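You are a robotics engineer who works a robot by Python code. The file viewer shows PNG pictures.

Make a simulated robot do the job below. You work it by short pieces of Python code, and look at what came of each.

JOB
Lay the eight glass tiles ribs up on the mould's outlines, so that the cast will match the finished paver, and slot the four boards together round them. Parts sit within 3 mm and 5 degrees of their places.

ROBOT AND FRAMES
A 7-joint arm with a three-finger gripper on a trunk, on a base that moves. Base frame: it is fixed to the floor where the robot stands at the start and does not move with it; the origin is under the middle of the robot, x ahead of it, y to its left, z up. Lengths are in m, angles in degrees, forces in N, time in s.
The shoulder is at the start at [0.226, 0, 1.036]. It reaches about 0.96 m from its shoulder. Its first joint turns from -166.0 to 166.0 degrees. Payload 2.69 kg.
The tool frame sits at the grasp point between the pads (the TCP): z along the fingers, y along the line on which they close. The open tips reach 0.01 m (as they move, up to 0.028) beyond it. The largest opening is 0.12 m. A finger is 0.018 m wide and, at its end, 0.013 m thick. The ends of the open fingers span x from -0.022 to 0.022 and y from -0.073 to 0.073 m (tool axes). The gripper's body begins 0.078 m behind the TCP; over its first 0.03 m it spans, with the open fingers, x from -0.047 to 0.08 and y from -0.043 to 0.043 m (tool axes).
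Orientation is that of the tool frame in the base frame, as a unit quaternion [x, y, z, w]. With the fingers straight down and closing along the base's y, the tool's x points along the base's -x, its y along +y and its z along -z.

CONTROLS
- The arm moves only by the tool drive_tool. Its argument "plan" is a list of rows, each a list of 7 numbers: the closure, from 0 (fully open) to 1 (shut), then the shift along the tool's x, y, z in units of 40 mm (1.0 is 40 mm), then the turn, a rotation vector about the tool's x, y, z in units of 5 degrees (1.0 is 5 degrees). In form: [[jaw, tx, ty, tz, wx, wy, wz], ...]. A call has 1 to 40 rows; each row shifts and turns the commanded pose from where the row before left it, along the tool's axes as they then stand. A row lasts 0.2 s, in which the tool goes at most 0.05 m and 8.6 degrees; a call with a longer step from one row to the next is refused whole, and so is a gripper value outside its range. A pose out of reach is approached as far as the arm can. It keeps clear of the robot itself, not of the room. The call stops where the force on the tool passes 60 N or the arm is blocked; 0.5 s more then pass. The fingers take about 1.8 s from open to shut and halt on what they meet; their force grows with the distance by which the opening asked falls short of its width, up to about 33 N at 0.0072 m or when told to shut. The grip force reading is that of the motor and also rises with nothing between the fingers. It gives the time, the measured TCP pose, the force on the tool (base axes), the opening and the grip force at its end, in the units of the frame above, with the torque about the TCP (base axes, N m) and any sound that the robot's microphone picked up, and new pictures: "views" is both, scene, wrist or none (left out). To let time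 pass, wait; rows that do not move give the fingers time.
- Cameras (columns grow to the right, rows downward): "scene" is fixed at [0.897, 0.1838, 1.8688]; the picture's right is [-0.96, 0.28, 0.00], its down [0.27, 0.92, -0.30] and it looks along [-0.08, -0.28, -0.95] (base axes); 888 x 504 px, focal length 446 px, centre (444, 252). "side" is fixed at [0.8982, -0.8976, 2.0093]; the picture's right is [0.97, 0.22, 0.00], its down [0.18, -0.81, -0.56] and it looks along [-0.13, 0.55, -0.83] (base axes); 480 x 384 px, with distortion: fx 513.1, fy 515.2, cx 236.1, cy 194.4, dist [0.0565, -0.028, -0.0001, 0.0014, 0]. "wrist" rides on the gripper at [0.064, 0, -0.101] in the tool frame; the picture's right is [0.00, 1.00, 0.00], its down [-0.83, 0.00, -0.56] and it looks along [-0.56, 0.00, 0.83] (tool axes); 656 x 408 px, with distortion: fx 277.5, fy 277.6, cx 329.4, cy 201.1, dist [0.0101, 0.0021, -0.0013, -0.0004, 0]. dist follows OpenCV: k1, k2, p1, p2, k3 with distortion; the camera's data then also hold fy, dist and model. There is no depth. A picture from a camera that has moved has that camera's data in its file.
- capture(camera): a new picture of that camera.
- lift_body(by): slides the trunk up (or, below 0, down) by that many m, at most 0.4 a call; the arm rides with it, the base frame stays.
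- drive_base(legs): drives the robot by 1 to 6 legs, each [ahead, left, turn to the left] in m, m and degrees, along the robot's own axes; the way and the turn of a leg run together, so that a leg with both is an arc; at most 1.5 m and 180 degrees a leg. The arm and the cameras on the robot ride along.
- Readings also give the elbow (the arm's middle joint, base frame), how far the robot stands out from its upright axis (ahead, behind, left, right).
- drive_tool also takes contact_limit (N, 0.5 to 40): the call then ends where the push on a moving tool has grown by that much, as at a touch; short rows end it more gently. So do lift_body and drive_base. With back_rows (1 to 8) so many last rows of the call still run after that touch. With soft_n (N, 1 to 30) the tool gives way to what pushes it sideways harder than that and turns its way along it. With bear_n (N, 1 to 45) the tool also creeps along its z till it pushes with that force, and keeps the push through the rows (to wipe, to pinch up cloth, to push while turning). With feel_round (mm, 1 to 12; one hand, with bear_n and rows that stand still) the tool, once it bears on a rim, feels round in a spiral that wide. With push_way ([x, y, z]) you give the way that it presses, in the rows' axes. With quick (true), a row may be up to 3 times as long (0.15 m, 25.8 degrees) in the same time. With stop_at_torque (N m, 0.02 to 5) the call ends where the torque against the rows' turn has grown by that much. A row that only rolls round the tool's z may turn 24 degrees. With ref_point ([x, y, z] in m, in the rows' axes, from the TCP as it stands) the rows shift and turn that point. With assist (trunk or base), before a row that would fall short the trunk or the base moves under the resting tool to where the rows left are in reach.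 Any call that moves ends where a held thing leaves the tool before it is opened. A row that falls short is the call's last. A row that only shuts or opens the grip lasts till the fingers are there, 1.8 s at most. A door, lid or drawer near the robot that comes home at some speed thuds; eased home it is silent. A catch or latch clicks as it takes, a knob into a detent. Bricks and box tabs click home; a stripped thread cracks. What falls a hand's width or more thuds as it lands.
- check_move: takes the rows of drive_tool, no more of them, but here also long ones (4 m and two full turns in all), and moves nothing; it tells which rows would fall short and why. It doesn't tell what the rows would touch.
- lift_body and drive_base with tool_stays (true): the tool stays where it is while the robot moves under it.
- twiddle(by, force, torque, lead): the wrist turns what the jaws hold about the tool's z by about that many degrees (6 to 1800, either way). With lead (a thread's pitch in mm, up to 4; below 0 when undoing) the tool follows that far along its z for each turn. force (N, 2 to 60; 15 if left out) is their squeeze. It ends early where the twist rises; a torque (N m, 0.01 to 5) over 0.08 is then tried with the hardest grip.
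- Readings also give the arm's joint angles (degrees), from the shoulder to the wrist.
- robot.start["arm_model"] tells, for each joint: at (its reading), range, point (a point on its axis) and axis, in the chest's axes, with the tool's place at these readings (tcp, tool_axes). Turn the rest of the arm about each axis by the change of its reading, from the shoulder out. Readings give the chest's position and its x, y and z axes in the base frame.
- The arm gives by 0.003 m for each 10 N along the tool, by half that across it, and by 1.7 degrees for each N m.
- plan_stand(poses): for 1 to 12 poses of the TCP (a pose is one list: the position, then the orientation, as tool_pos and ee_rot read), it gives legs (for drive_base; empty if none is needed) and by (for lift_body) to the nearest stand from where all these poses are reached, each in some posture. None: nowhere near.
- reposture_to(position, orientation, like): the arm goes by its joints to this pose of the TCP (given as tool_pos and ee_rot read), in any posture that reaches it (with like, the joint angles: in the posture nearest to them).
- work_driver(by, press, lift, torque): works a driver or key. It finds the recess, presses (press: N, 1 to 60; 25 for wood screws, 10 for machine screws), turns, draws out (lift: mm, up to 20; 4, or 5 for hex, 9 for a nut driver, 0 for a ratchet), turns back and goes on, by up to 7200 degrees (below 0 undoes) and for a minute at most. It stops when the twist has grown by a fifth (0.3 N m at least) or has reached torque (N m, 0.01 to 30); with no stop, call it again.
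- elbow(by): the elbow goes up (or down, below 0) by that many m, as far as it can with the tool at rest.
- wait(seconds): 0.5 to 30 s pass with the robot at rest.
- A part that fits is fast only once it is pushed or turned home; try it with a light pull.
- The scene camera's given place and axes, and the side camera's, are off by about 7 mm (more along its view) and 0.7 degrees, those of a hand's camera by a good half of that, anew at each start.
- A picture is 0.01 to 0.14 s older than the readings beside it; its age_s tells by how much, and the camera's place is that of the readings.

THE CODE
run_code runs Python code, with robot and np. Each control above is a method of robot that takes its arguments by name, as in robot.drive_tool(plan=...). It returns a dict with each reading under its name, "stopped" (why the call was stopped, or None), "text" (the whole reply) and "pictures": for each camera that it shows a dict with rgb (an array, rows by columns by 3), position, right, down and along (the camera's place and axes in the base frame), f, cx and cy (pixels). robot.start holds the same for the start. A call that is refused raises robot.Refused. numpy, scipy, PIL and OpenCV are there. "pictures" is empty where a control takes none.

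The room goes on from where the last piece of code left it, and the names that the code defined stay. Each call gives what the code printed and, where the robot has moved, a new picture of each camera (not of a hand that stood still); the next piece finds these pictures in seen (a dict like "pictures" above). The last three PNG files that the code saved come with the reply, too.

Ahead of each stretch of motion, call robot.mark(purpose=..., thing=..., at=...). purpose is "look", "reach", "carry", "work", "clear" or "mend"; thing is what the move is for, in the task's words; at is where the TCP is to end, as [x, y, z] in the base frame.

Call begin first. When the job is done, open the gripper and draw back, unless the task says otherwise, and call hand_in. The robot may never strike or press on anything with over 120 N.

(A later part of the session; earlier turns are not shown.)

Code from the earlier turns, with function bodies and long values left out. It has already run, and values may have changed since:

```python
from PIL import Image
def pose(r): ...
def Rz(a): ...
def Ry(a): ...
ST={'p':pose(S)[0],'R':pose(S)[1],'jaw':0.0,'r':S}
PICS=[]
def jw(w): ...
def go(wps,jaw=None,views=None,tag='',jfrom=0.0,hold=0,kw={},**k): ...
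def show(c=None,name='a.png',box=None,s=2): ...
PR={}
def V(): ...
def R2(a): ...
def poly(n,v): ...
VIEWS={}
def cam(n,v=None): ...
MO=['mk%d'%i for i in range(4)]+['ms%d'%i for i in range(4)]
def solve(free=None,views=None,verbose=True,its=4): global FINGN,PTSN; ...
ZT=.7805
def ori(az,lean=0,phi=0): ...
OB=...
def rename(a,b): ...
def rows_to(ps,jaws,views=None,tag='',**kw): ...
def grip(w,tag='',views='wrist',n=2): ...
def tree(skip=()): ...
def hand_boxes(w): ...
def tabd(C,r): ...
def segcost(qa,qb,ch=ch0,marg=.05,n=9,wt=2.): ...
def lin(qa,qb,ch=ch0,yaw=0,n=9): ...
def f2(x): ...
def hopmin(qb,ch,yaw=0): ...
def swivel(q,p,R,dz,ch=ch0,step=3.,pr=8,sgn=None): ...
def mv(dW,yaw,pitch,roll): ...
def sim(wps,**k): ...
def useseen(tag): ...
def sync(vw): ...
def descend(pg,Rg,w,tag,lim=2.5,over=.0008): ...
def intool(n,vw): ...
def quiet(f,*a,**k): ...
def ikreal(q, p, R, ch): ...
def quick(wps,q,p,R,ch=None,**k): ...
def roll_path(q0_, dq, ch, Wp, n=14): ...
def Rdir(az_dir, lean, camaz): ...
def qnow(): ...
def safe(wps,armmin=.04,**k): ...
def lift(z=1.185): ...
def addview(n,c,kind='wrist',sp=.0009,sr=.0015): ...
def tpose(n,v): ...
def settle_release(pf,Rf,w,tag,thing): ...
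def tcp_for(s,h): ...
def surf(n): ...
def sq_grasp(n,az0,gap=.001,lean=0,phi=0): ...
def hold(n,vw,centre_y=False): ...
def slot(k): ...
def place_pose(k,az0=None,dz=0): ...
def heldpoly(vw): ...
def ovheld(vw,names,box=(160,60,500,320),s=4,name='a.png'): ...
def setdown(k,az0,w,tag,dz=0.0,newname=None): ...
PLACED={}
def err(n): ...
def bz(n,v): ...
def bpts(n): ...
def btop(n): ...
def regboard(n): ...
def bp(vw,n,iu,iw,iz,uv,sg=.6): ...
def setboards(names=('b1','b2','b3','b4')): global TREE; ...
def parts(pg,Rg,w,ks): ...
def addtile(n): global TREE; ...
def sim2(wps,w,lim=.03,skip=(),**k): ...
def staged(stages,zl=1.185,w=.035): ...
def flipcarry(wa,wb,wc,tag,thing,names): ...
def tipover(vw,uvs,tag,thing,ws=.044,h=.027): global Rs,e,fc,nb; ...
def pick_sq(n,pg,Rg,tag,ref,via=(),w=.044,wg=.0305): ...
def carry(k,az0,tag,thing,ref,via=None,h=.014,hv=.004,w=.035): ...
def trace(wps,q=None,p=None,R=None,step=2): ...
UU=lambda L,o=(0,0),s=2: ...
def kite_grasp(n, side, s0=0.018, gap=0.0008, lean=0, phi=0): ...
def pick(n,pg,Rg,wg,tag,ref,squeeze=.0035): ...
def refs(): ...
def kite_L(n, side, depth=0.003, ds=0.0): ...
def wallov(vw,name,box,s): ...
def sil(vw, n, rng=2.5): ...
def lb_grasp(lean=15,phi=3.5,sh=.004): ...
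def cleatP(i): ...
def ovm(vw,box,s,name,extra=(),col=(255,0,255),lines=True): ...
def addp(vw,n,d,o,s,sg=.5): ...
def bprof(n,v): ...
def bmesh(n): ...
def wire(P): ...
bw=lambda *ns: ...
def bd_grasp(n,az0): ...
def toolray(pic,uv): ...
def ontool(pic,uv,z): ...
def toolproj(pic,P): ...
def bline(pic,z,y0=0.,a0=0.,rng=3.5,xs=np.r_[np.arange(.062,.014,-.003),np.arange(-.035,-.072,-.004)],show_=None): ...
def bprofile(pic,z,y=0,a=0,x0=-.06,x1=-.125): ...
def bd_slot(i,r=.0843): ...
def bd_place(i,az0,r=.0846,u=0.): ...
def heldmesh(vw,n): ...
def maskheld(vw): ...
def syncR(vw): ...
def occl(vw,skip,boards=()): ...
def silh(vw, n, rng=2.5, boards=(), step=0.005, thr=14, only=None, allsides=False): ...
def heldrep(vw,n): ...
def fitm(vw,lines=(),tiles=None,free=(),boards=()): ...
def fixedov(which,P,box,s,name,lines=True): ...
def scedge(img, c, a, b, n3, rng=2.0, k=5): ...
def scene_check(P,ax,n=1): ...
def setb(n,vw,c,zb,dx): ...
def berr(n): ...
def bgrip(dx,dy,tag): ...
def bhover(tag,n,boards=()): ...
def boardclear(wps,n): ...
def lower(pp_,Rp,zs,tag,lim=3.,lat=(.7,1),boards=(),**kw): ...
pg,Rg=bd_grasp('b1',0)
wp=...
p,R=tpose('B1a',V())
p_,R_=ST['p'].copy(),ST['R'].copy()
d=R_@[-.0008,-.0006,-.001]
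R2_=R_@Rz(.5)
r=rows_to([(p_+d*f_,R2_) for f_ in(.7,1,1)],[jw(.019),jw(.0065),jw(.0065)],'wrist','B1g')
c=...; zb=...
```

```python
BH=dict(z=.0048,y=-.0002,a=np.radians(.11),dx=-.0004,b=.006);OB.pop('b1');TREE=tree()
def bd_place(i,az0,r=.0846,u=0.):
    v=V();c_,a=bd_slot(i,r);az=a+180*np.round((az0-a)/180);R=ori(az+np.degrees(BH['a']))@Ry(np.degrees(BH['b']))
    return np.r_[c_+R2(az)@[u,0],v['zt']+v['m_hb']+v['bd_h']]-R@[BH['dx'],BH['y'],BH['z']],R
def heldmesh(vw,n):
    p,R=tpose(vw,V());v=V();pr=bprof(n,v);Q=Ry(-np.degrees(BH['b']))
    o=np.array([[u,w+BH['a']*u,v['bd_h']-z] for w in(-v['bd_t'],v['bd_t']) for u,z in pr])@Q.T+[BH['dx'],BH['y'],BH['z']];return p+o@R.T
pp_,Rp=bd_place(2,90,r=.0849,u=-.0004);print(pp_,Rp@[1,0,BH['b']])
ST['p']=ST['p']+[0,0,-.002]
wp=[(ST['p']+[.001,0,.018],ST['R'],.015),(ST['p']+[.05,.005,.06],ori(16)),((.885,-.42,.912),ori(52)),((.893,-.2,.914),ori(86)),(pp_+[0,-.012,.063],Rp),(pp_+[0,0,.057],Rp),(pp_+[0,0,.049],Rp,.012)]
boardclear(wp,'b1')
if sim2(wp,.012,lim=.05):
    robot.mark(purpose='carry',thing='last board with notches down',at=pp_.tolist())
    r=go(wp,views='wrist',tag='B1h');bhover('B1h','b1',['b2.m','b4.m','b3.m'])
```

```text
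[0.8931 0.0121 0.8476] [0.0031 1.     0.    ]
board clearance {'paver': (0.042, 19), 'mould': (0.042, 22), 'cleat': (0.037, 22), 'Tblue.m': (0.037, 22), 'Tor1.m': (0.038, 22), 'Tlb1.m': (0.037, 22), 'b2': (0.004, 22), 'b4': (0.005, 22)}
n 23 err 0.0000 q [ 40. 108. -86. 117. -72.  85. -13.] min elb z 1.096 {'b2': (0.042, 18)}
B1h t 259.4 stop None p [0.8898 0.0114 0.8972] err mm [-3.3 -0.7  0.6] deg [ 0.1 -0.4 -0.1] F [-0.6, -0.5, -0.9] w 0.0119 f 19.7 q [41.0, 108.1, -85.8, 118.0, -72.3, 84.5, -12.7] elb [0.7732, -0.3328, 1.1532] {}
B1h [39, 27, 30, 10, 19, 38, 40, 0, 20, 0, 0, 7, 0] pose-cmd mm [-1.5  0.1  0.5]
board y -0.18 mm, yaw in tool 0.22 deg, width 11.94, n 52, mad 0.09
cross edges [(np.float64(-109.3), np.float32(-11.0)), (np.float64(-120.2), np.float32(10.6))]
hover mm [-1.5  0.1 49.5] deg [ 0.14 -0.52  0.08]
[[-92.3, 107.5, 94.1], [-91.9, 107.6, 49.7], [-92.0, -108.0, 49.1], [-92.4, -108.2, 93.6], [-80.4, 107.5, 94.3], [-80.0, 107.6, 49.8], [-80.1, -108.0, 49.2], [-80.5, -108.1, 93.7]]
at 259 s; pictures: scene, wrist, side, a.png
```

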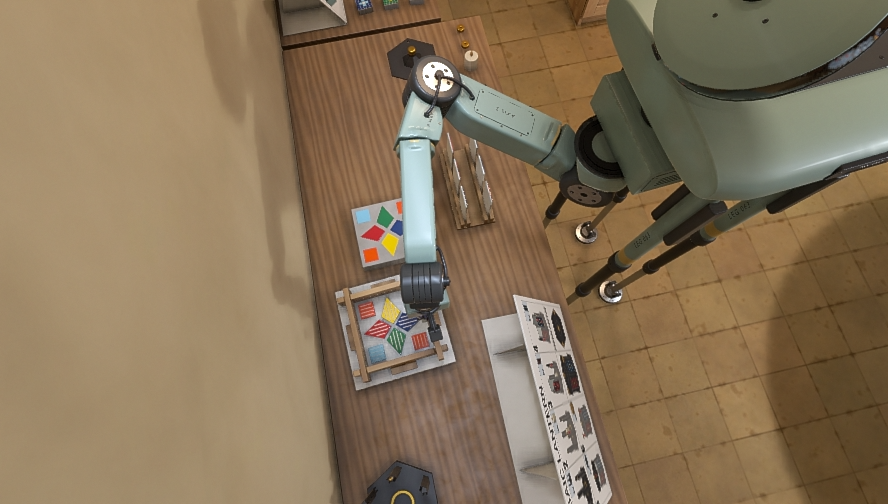

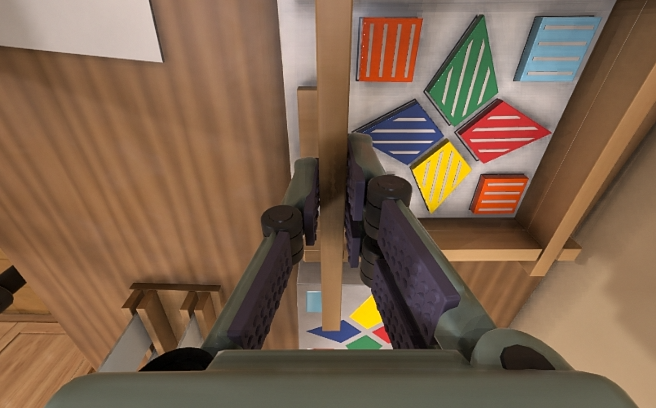

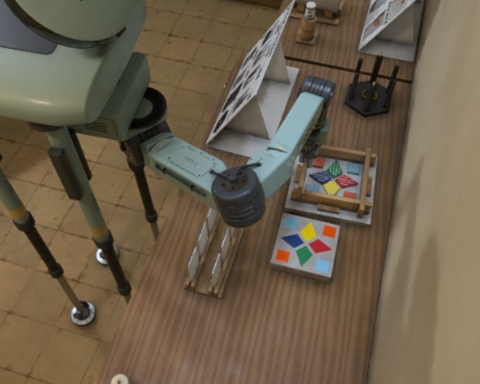

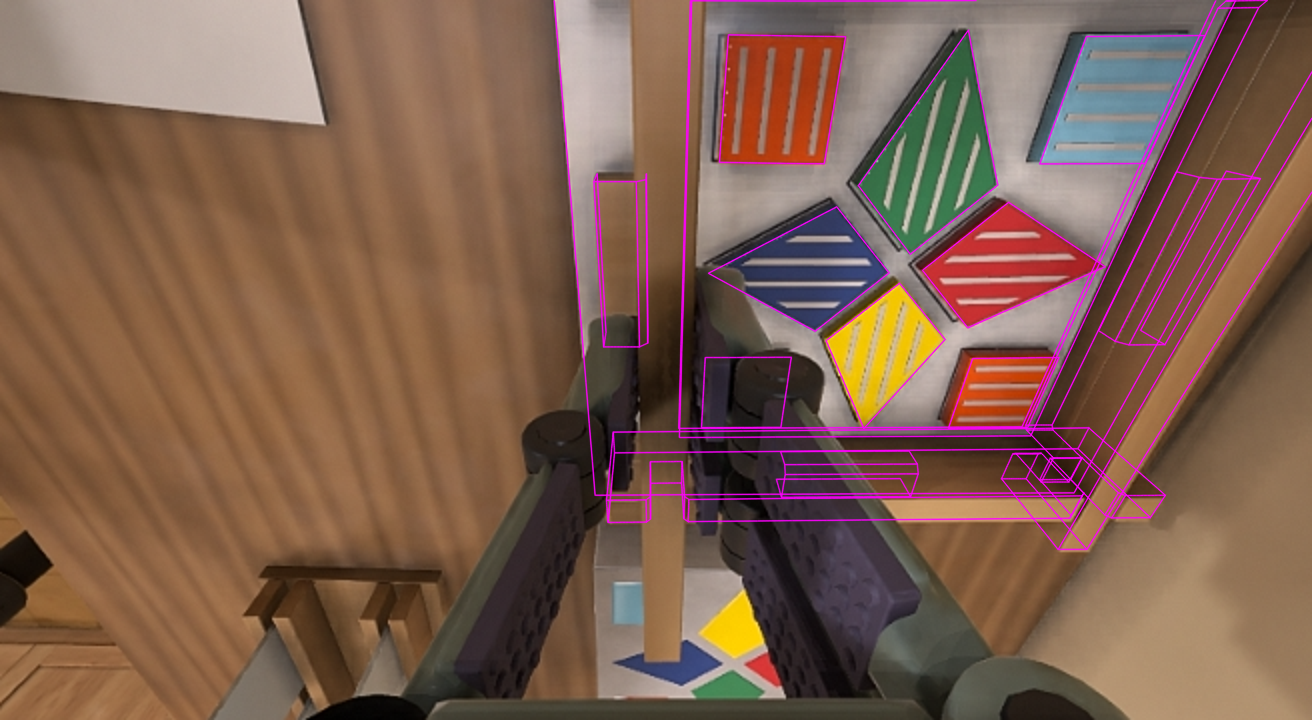

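```python
fixedov('scene',wire(heldmesh('B1h','b1'))+bw('b4.m','b3.m'),(335,320,465,395),10,'a.png',lines=False)
Q=heldmesh('B1h','b1');img=np.mean([seen['scene']['rgb'].astype(np.float32)]+[robot.capture(camera='scene')['pictures']['scene']['rgb'].astype(np.float32) for _ in range(2)],0);c_=cam('sc');e_=np.r_[R2(V()['m_a']+90)@[1,0],0];B_=poly('base',V())
print('held +y end top/bottom',scedge(img,c_,Q[0],Q[16],e_,rng=1.2,k=3),scedge(img,c_,Q[1],Q[17],e_,rng=1.2,k=3))
Q=poly('b3.mM',V());print('b3 ends',[scedge(img,c_,Q[j],Q[j+16],e_,rng=1.2,k=3) for j in(0,1,14,15)])
for n in('b4.m','b2.m'):
    Q=poly(n+'M',V());print(n,[scedge(img,c_,Q[j]*.9+Q[k]*.1,Q[j]*.4+Q[k]*.6,e_,rng=1.2,k=20) for j,k in((7,8),(23,24))])
Image.fromarray(img.astype(np.uint8)).crop((335,320,465,395)).resize((1300,750),Image.BICUBIC).save('b.png');ovm('B1h',(490,215,600,290),11,'c.png',bw('b2.m','b3.m'),lines=False)
```

```text
held +y end top/bottom (1.72, 76) (2.27, 111)
b3 ends [(0.06, 64), (1.0, 90), (-2.8, 18), (-0.65, 73)]
b4.m [(-1.4, 19), (-0.28, 104)]
b2.m [(-0.36, 34), (-0.6, 101)]
at 259 s; pictures: a.png, b.png, c.png
```

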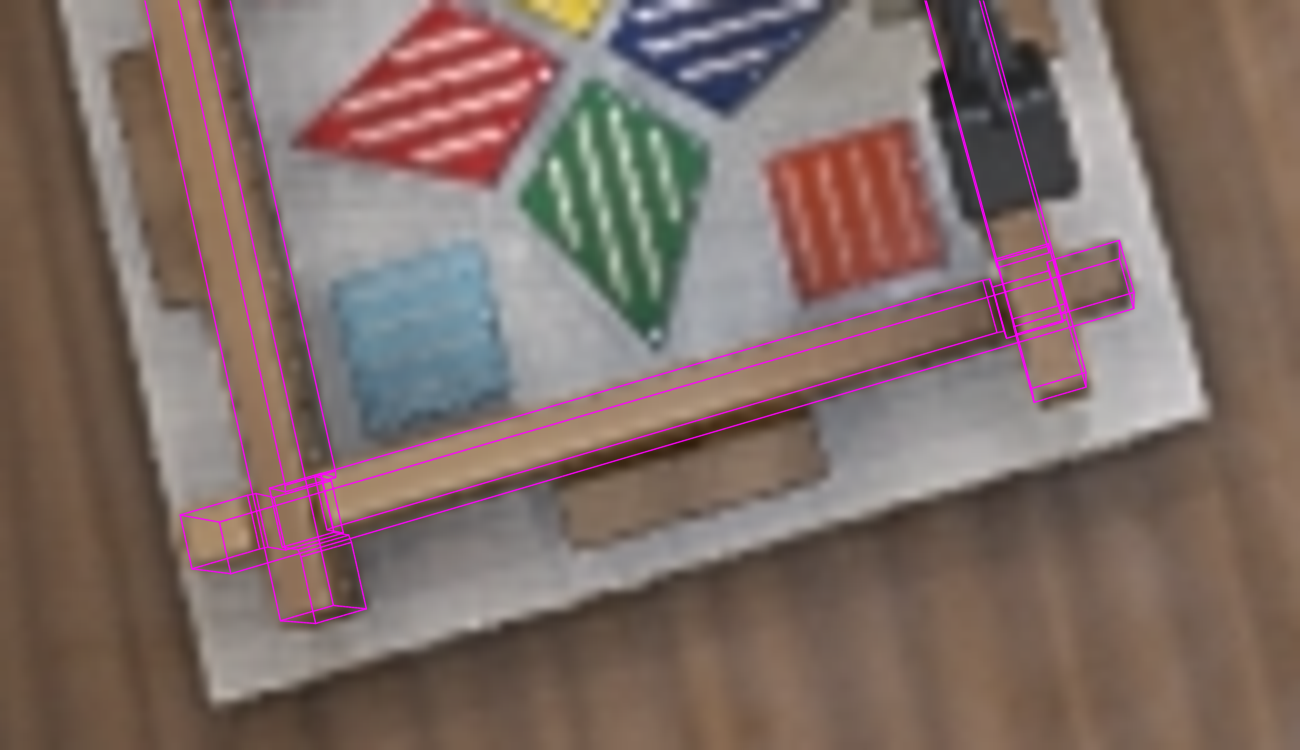

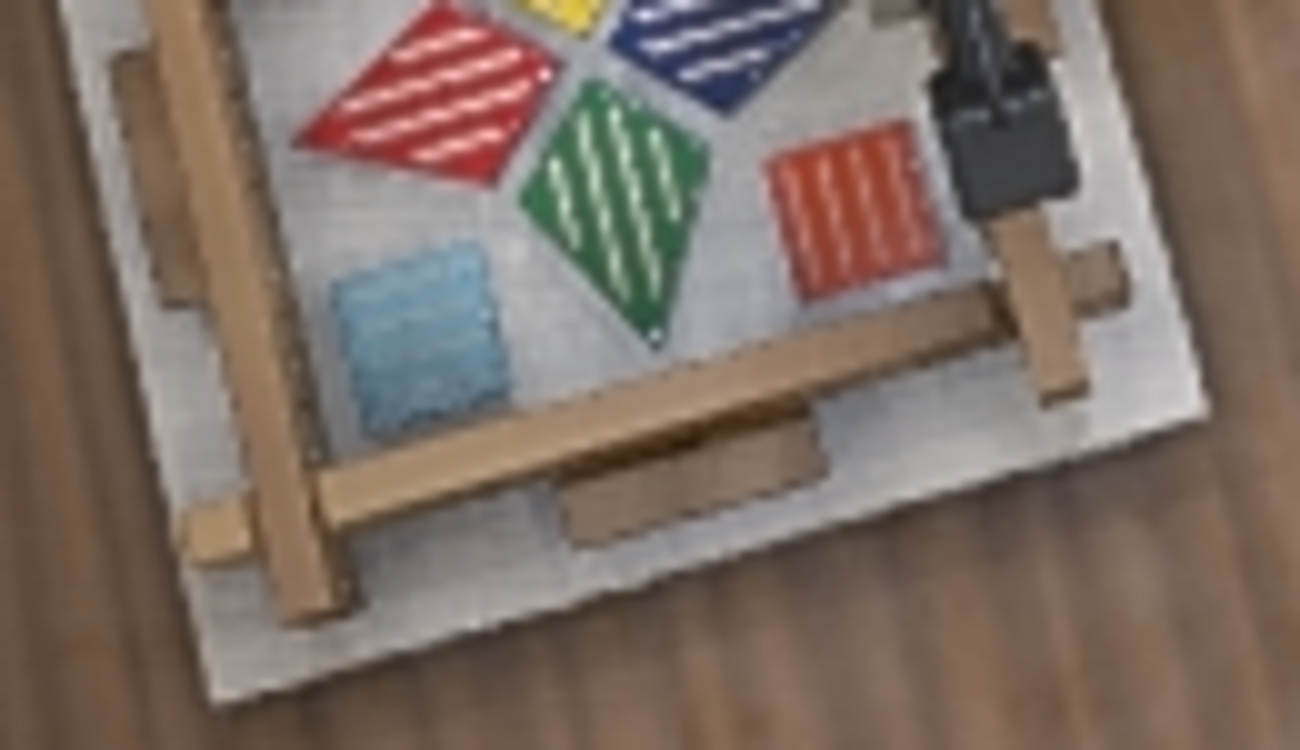

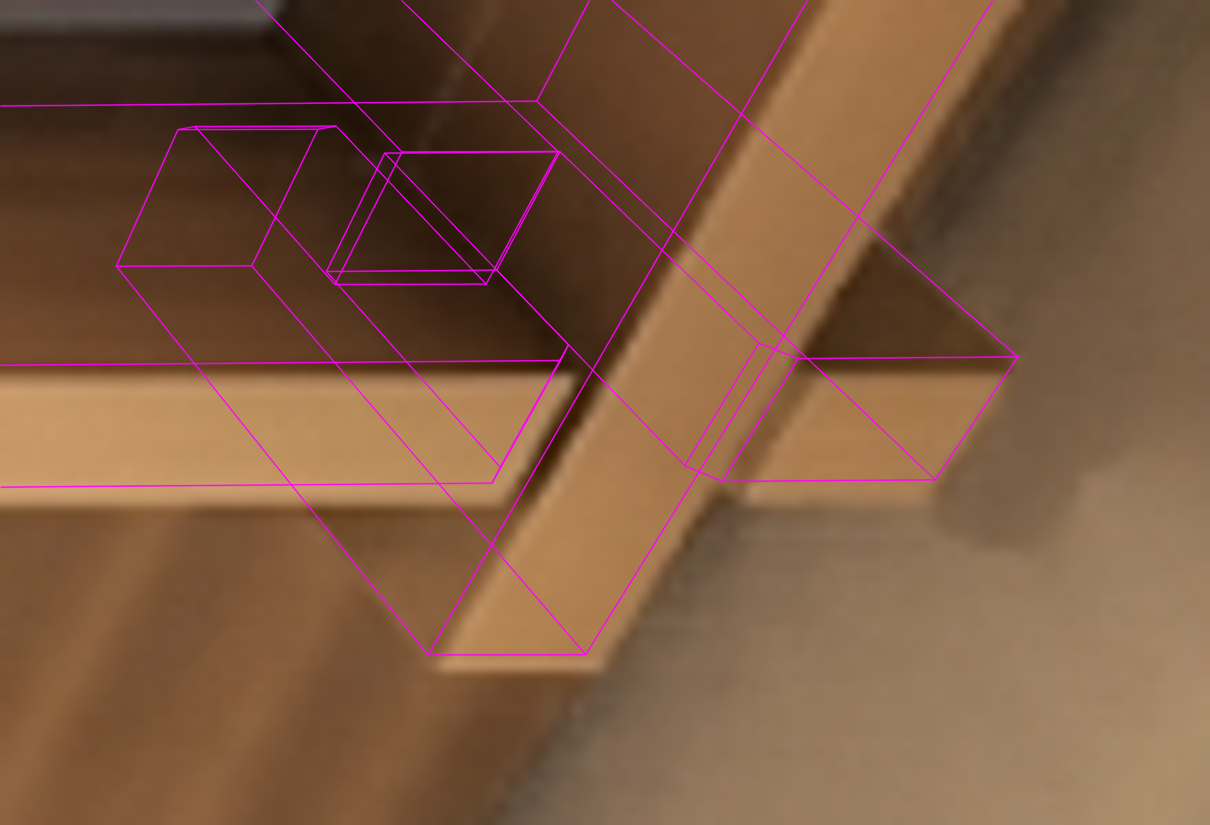

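```python
BH['dx']=.0009;p,R=tpose('B1h',V());sync('B1h')
pt=np.r_[p[:2]+[.0009,-.0014],pp_[2]];Rt=Ry(.2)@ST['R'];pp_=pt
r=lower(pt,Rt,[.045,.040,.035,.030,.026,.023,.020,.016,.012,.008,.005,.0025,.001,-.0005,-.002,-.003],'B1s',lim=5,boards=['b2.m','b4.m','b3.m']);heldrep('B1s','b1')
```

```text
B1s t 263.1 stop stopped in row 16: the force on the tool changed by as much as was asked; the commanded pose now lies on the row's line, as far along as the tool got p [0.8911 0.0106 0.8495] err mm [-1.4 -0.2  4.9] deg [ 0.1 -0.5 -0.1] F [0.4, -0.4, -0.5] w 0.0119 f 19.4 q [40.2, 105.1, -91.4, 119.3, -77.7, 80.9, -11.6] elb [0.7839, -0.3335, 1.1281] {}
{'ft_torque': [0.02, -0.01, -0.01]}
B1s [18, 40, 28, 10, 17, 40, 39, 0, 18, 0, 0, 5, 0] pose-cmd mm [0.6 0.7 4.8]
board y -0.10 mm, yaw in tool 0.15 deg, width 12.04, n 50, mad 0.07
cross edges [(np.float64(-109.2), np.float32(5.2)), (np.float64(-117.3), np.float32(2.2))]
off mm [0.6 0.7 1.8] deg [ 0.15 -0.74  0.1 ]
[[-90.9, 108.1, 46.5], [-90.4, 108.2, 2.0], [-90.5, -107.4, 1.5], [-90.9, -107.6, 46.0], [-79.0, 108.1, 46.6], [-78.5, 108.2, 2.2], [-78.6, -107.4, 1.6], [-79.0, -107.5, 46.1]]
at 263 s; pictures: scene, wrist, side
```

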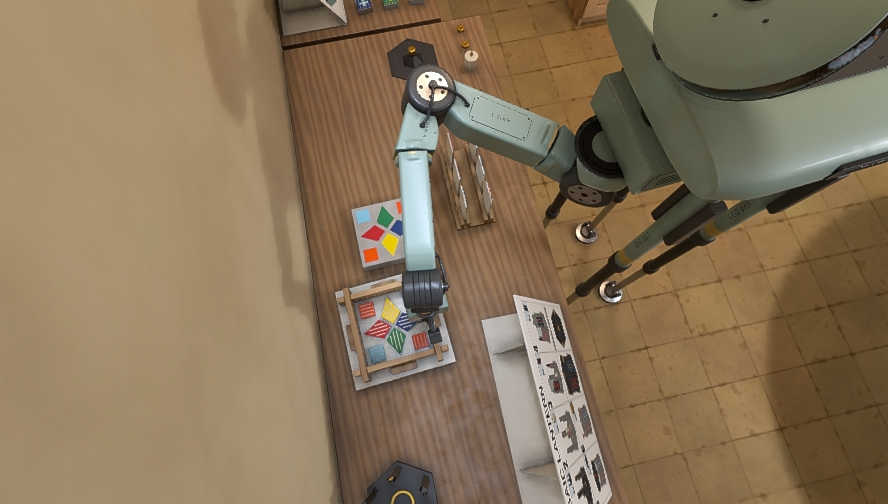

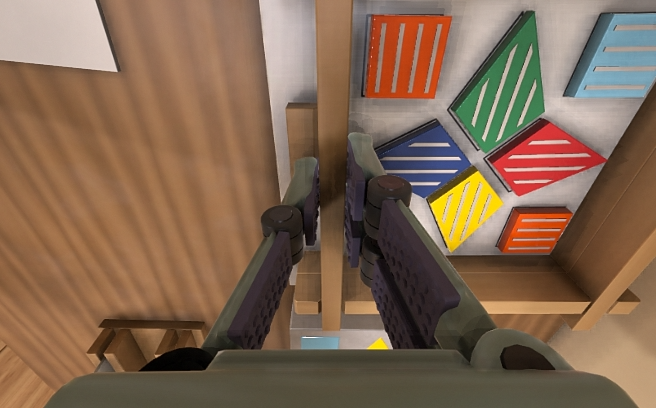

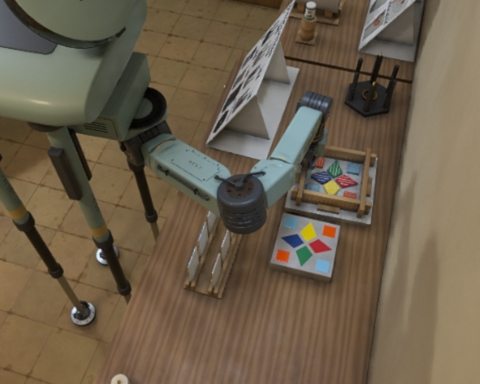

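```python
sync('B1s');pe=np.array([.945,-.02,1.0]);robot.mark(purpose='clear',thing='last board with notches down',at=pe.tolist())
r=grip(.028,'B1r','wrist',n=1);addview('B1r',PICS[-1]);maskheld('B1r');fitm('B1r',boards=['b2.m','b4.m','b3.m'])
p,R=tpose('B1r',V());zb=p[2]-V()['zt']-V()['m_hb']-V()['bd_h']-.0012;c=bline(PICS[-1],zb);setb('b1.m','B1r',c,zb,.0009)
wp=[(ST['p']+[0,0,.04],ST['R'],.02),(pe,ori(90,-20))]
if sim2(wp,.028,lim=.03):
    r=go(wp,jaw=0.,jfrom=.4,views='wrist',tag='end',hold=3);addview('end',PICS[-1]);show(PICS[-1],'a.png')
```

```text
B1r t 263.6 stop None p [0.8912 0.0106 0.8495] err mm [-1.9 -0.9  0.1] deg [ 0.1 -0.5 -0.1] F [0.5, -0.1, -0.1] w 0.0276 f 0.0 q [40.2, 105.1, -91.4, 119.3, -77.7, 80.9, -11.6] elb [0.7839, -0.3335, 1.1281] {}
B1r [15, 40, 28, 10, 15, 40, 40, 5, 15, 0, 0, 4, 0] pose-cmd mm [0.1 0.  0. ]
board y -0.10 mm, yaw in tool 0.21 deg, width 12.05, n 51, mad 0.06
b1.m in mould frame mm [-84.7   0.3] deg -0.02
n 8 err 0.0000 q [ 51. 103. -72. 106. -62.  86. -30.] min elb z 1.129 {'mould': (0.023, 0), 'cleat': (0.017, 0), 'Tblue.m': (0.016, 0), 'Tor1.m': (0.021, 0), 'Tlb1.m': (0.019, 0), 'b1': (0.008, 1)}
end t 265.9 stop None p [ 0.9427 -0.0206  1.0003] err mm [-2.3 -0.6  0.3] deg [-0.  -0.2 -0.3] F [0.0, 0.0, -0.8] w 0.1201 f 0.0 q [51.2, 103.0, -71.6, 107.1, -62.2, 85.4, -28.8] elb [0.736, -0.3861, 1.127] {}
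at 266 s; pictures: scene, wrist, side, a.png
```

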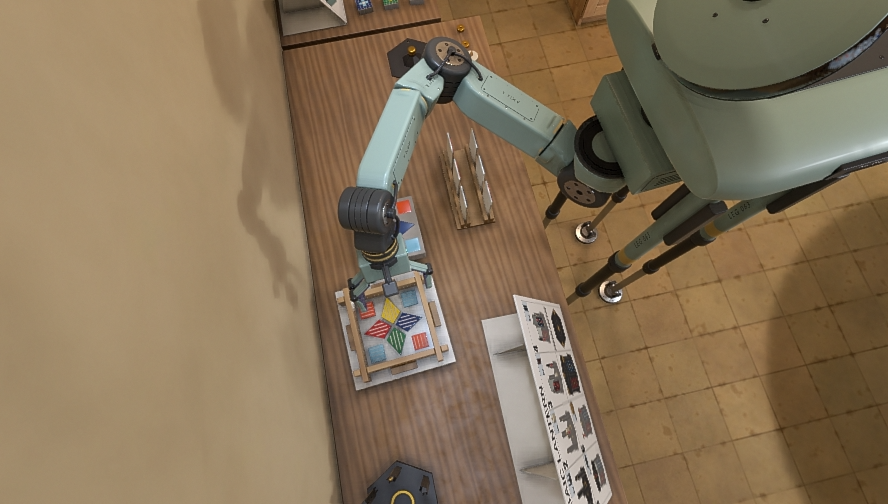

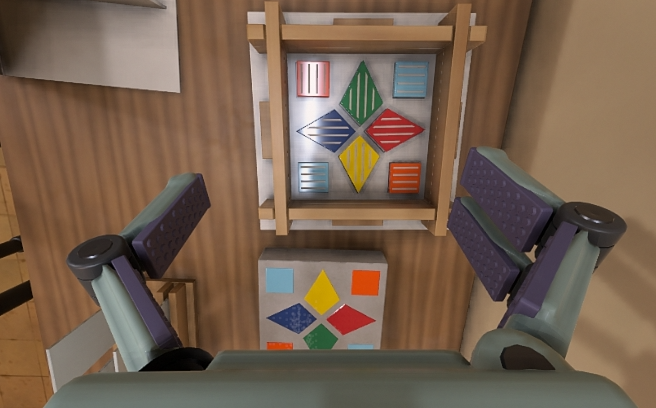

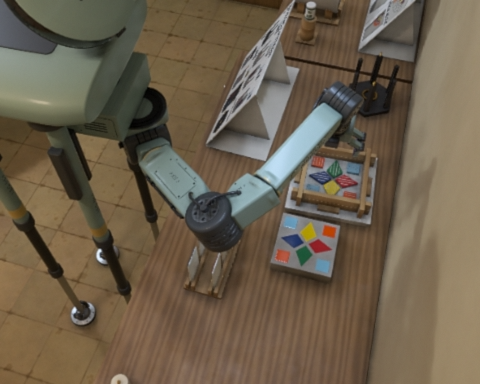

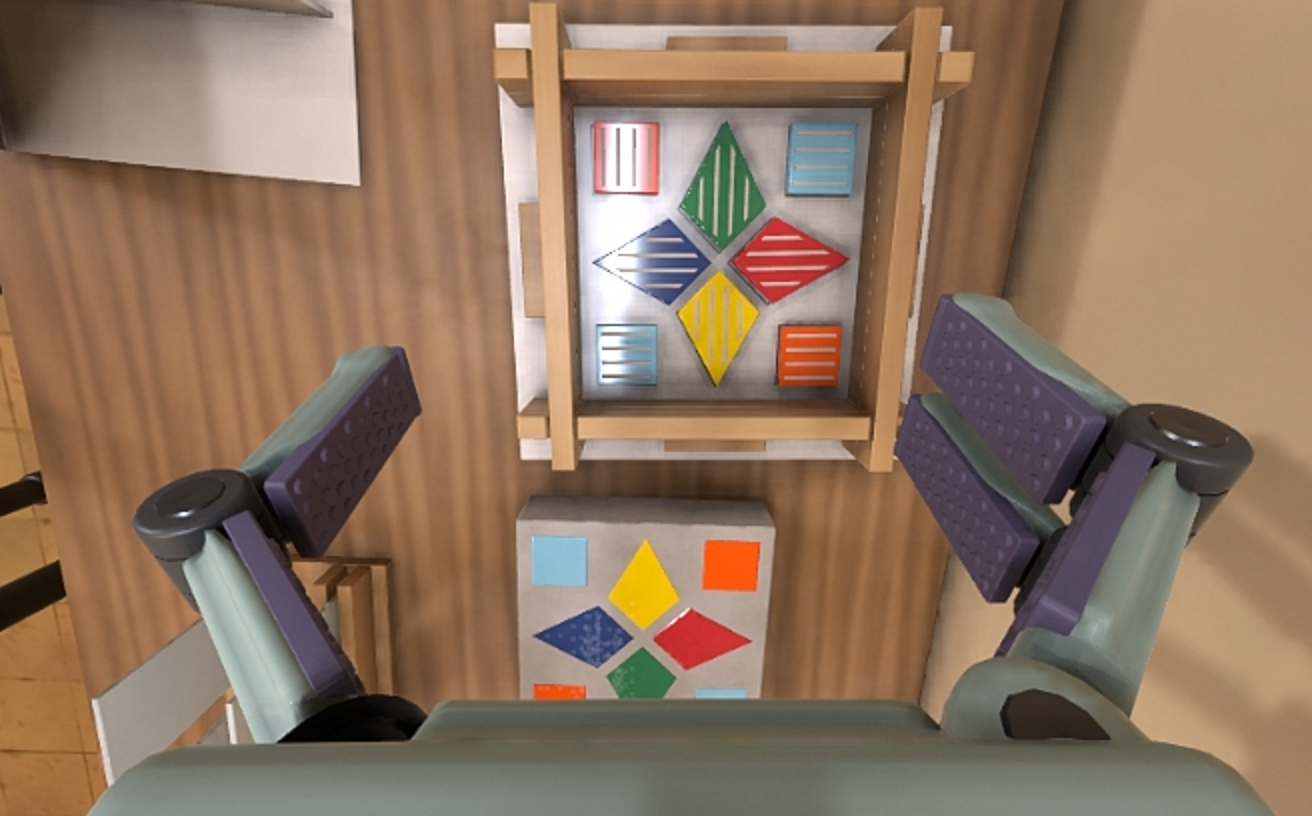

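```python
BS=['b1.m','b2.m','b3.m','b4.m'];VIEWS['end']['heldp']=None;fitm('end',boards=BS)
for n in PLACED:
    rename(n,n) if False else None
    old=[PR[n+'_'+s][0] for s in'xya'];solve([n],views=['end'],verbose=False);print('end view only:',end=' ');err(n)
    for s,x in zip('xya',old): PR[n+'_'+s][0]=x
    print('   all views:',end=' ');err(n)
for n in BS: berr(n)
ovm('end',(240,0,500,245),5,'a.png',[np.r_[poly(k,V()),poly(k,V())[:1]] for k in MO]+[np.r_[poly(k,V()),poly(k,V())[:1]] for k in BS],lines=False)
Image.fromarray(seen['side']['rgb']).crop((275,135,390,232)).resize((1150,970),Image.BICUBIC).save('b.png');show(VIEWS['B1r'],'c.png',(270,230,656,345),3)
```

```text
end [31, 28, 34, 23, 34, 34, 28, 19, 132, 0, 11, 11, 11] pose-cmd mm [-1.  -1.3  1.4]
end view only: lb2.m off mm [-0.   0.5] deg -0.2 sd 0.2 0.2
   all views: lb2.m off mm [-0.5 -0.2] deg -0.3 sd 0.2 0.2
end view only: or2.m off mm [0.5 0.1] deg 0.3 sd 0.2 0.2
   all views: or2.m off mm [0.4 0.2] deg 0.4 sd 0.2 0.2
end view only: green.m off mm [0.8 1. ] deg 0.2 sd 0.2 0.2
   all views: green.m off mm [0.7 0.8] deg -0.0 sd 0.2 0.2
end view only: blue.m off mm [ 0.1 -0.3] deg -0.2 sd 0.3 0.2
   all views: blue.m off mm [ 0.2 -0.5] deg -0.0 sd 0.3 0.2
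end view only: yel.m off mm [-0.3  0.9] deg -0.3 sd 0.2 0.2
   all views: yel.m off mm [-0.3  1. ] deg 0.4 sd 0.2 0.2
end view only: red.m off mm [1.3 0.7] deg 1.1 sd 0.2 0.2
   all views: red.m off mm [1.1 0.7] deg 0.8 sd 0.2 0.2
end view only: or1.m off mm [1.4 0.1] deg -0.6 sd 0.2 0.2
   all views: or1.m off mm [1.2 0.4] deg -0.7 sd 0.2 0.2
end view only: lb1.m off mm [0.2 0.7] deg -0.2 sd 0.3 0.3
   all views: lb1.m off mm [-0.1  1. ] deg 0.1 sd 0.3 0.3
b1.m in mould frame mm [-84.7   0.3] deg -0.02
b2.m in mould frame mm [  0.5 -85.1] deg 0.31
b3.m in mould frame mm [85.3 -0.8] deg -0.15
b4.m in mould frame mm [-0.  84.7] deg 0.17
at 266 s; pictures: a.png, b.png, c.png
```

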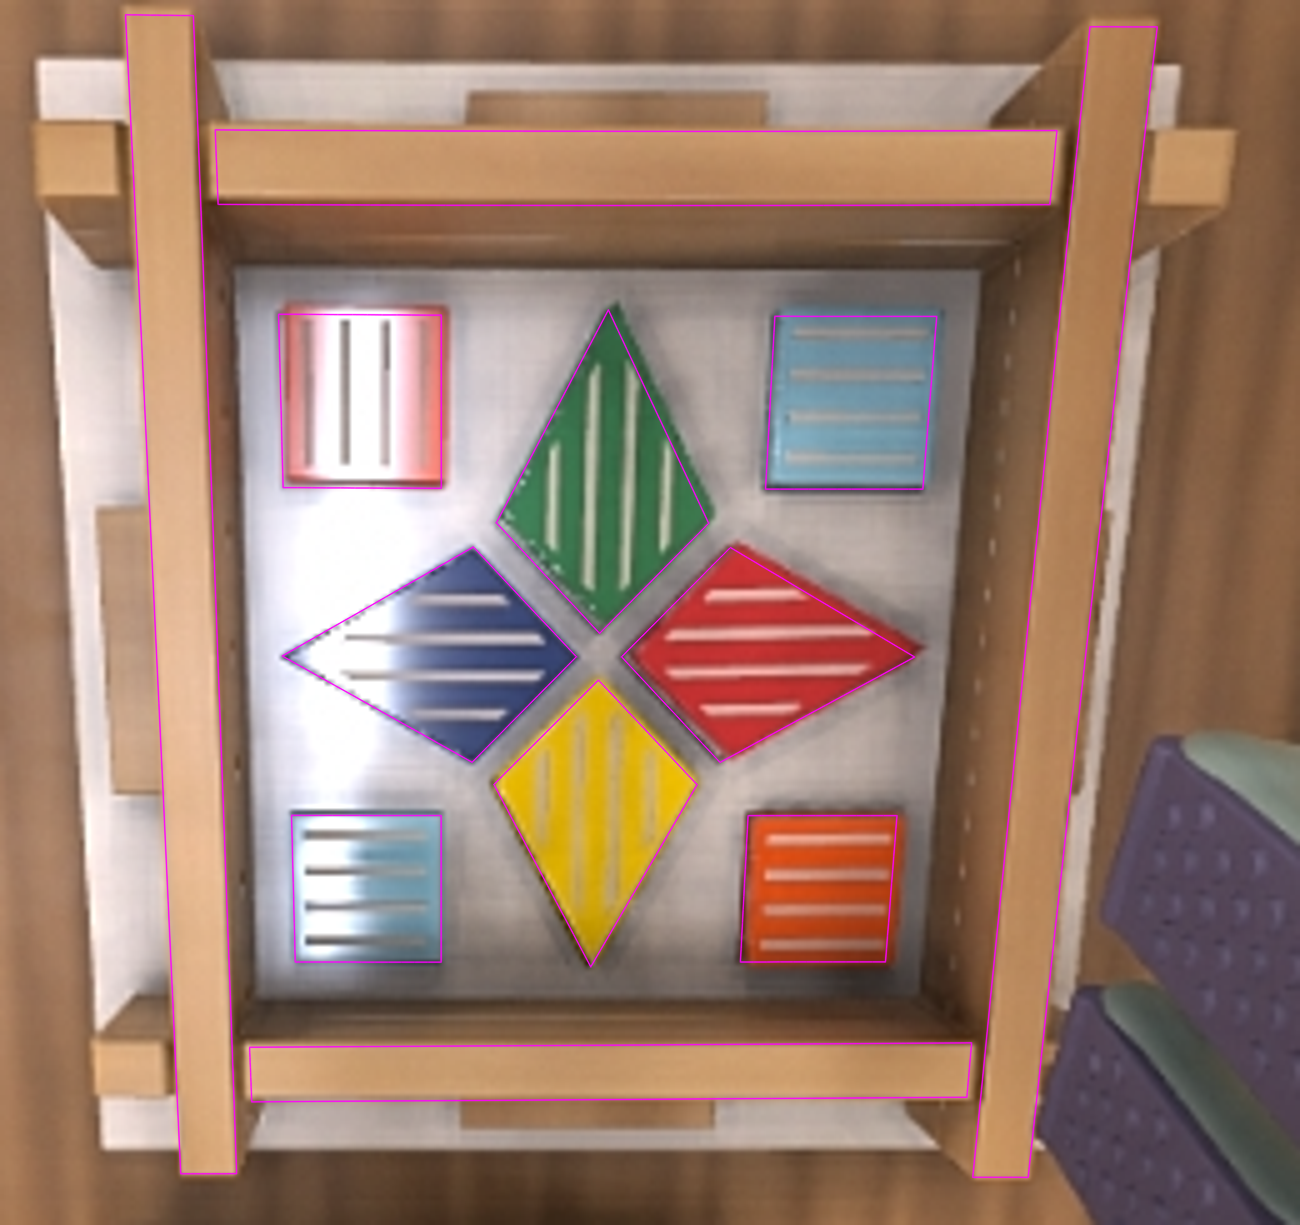

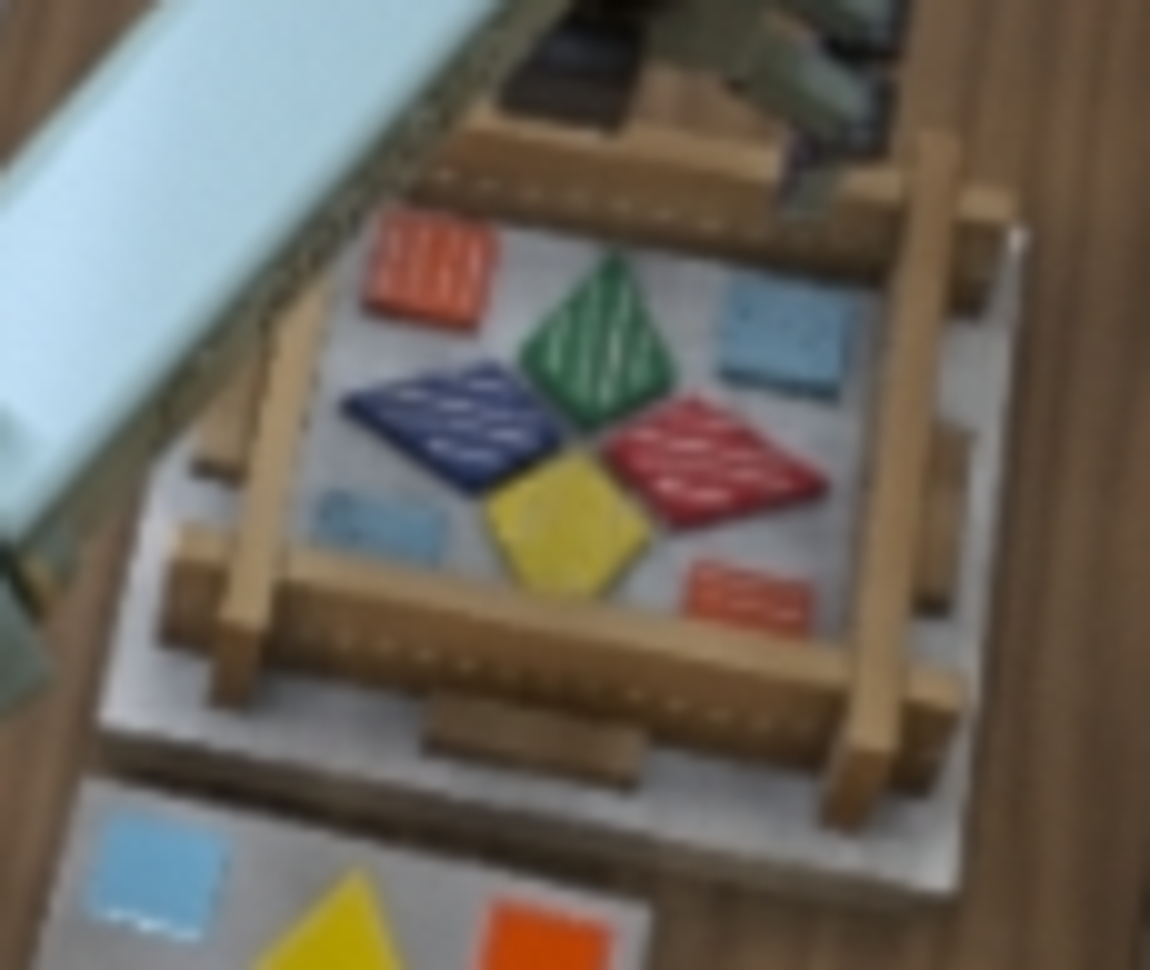

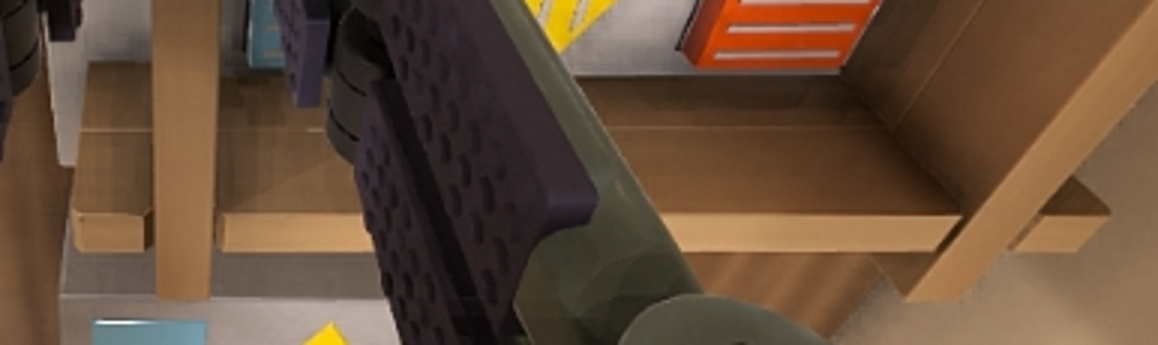

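Request:
hand_in()

```text
Handed in.
```

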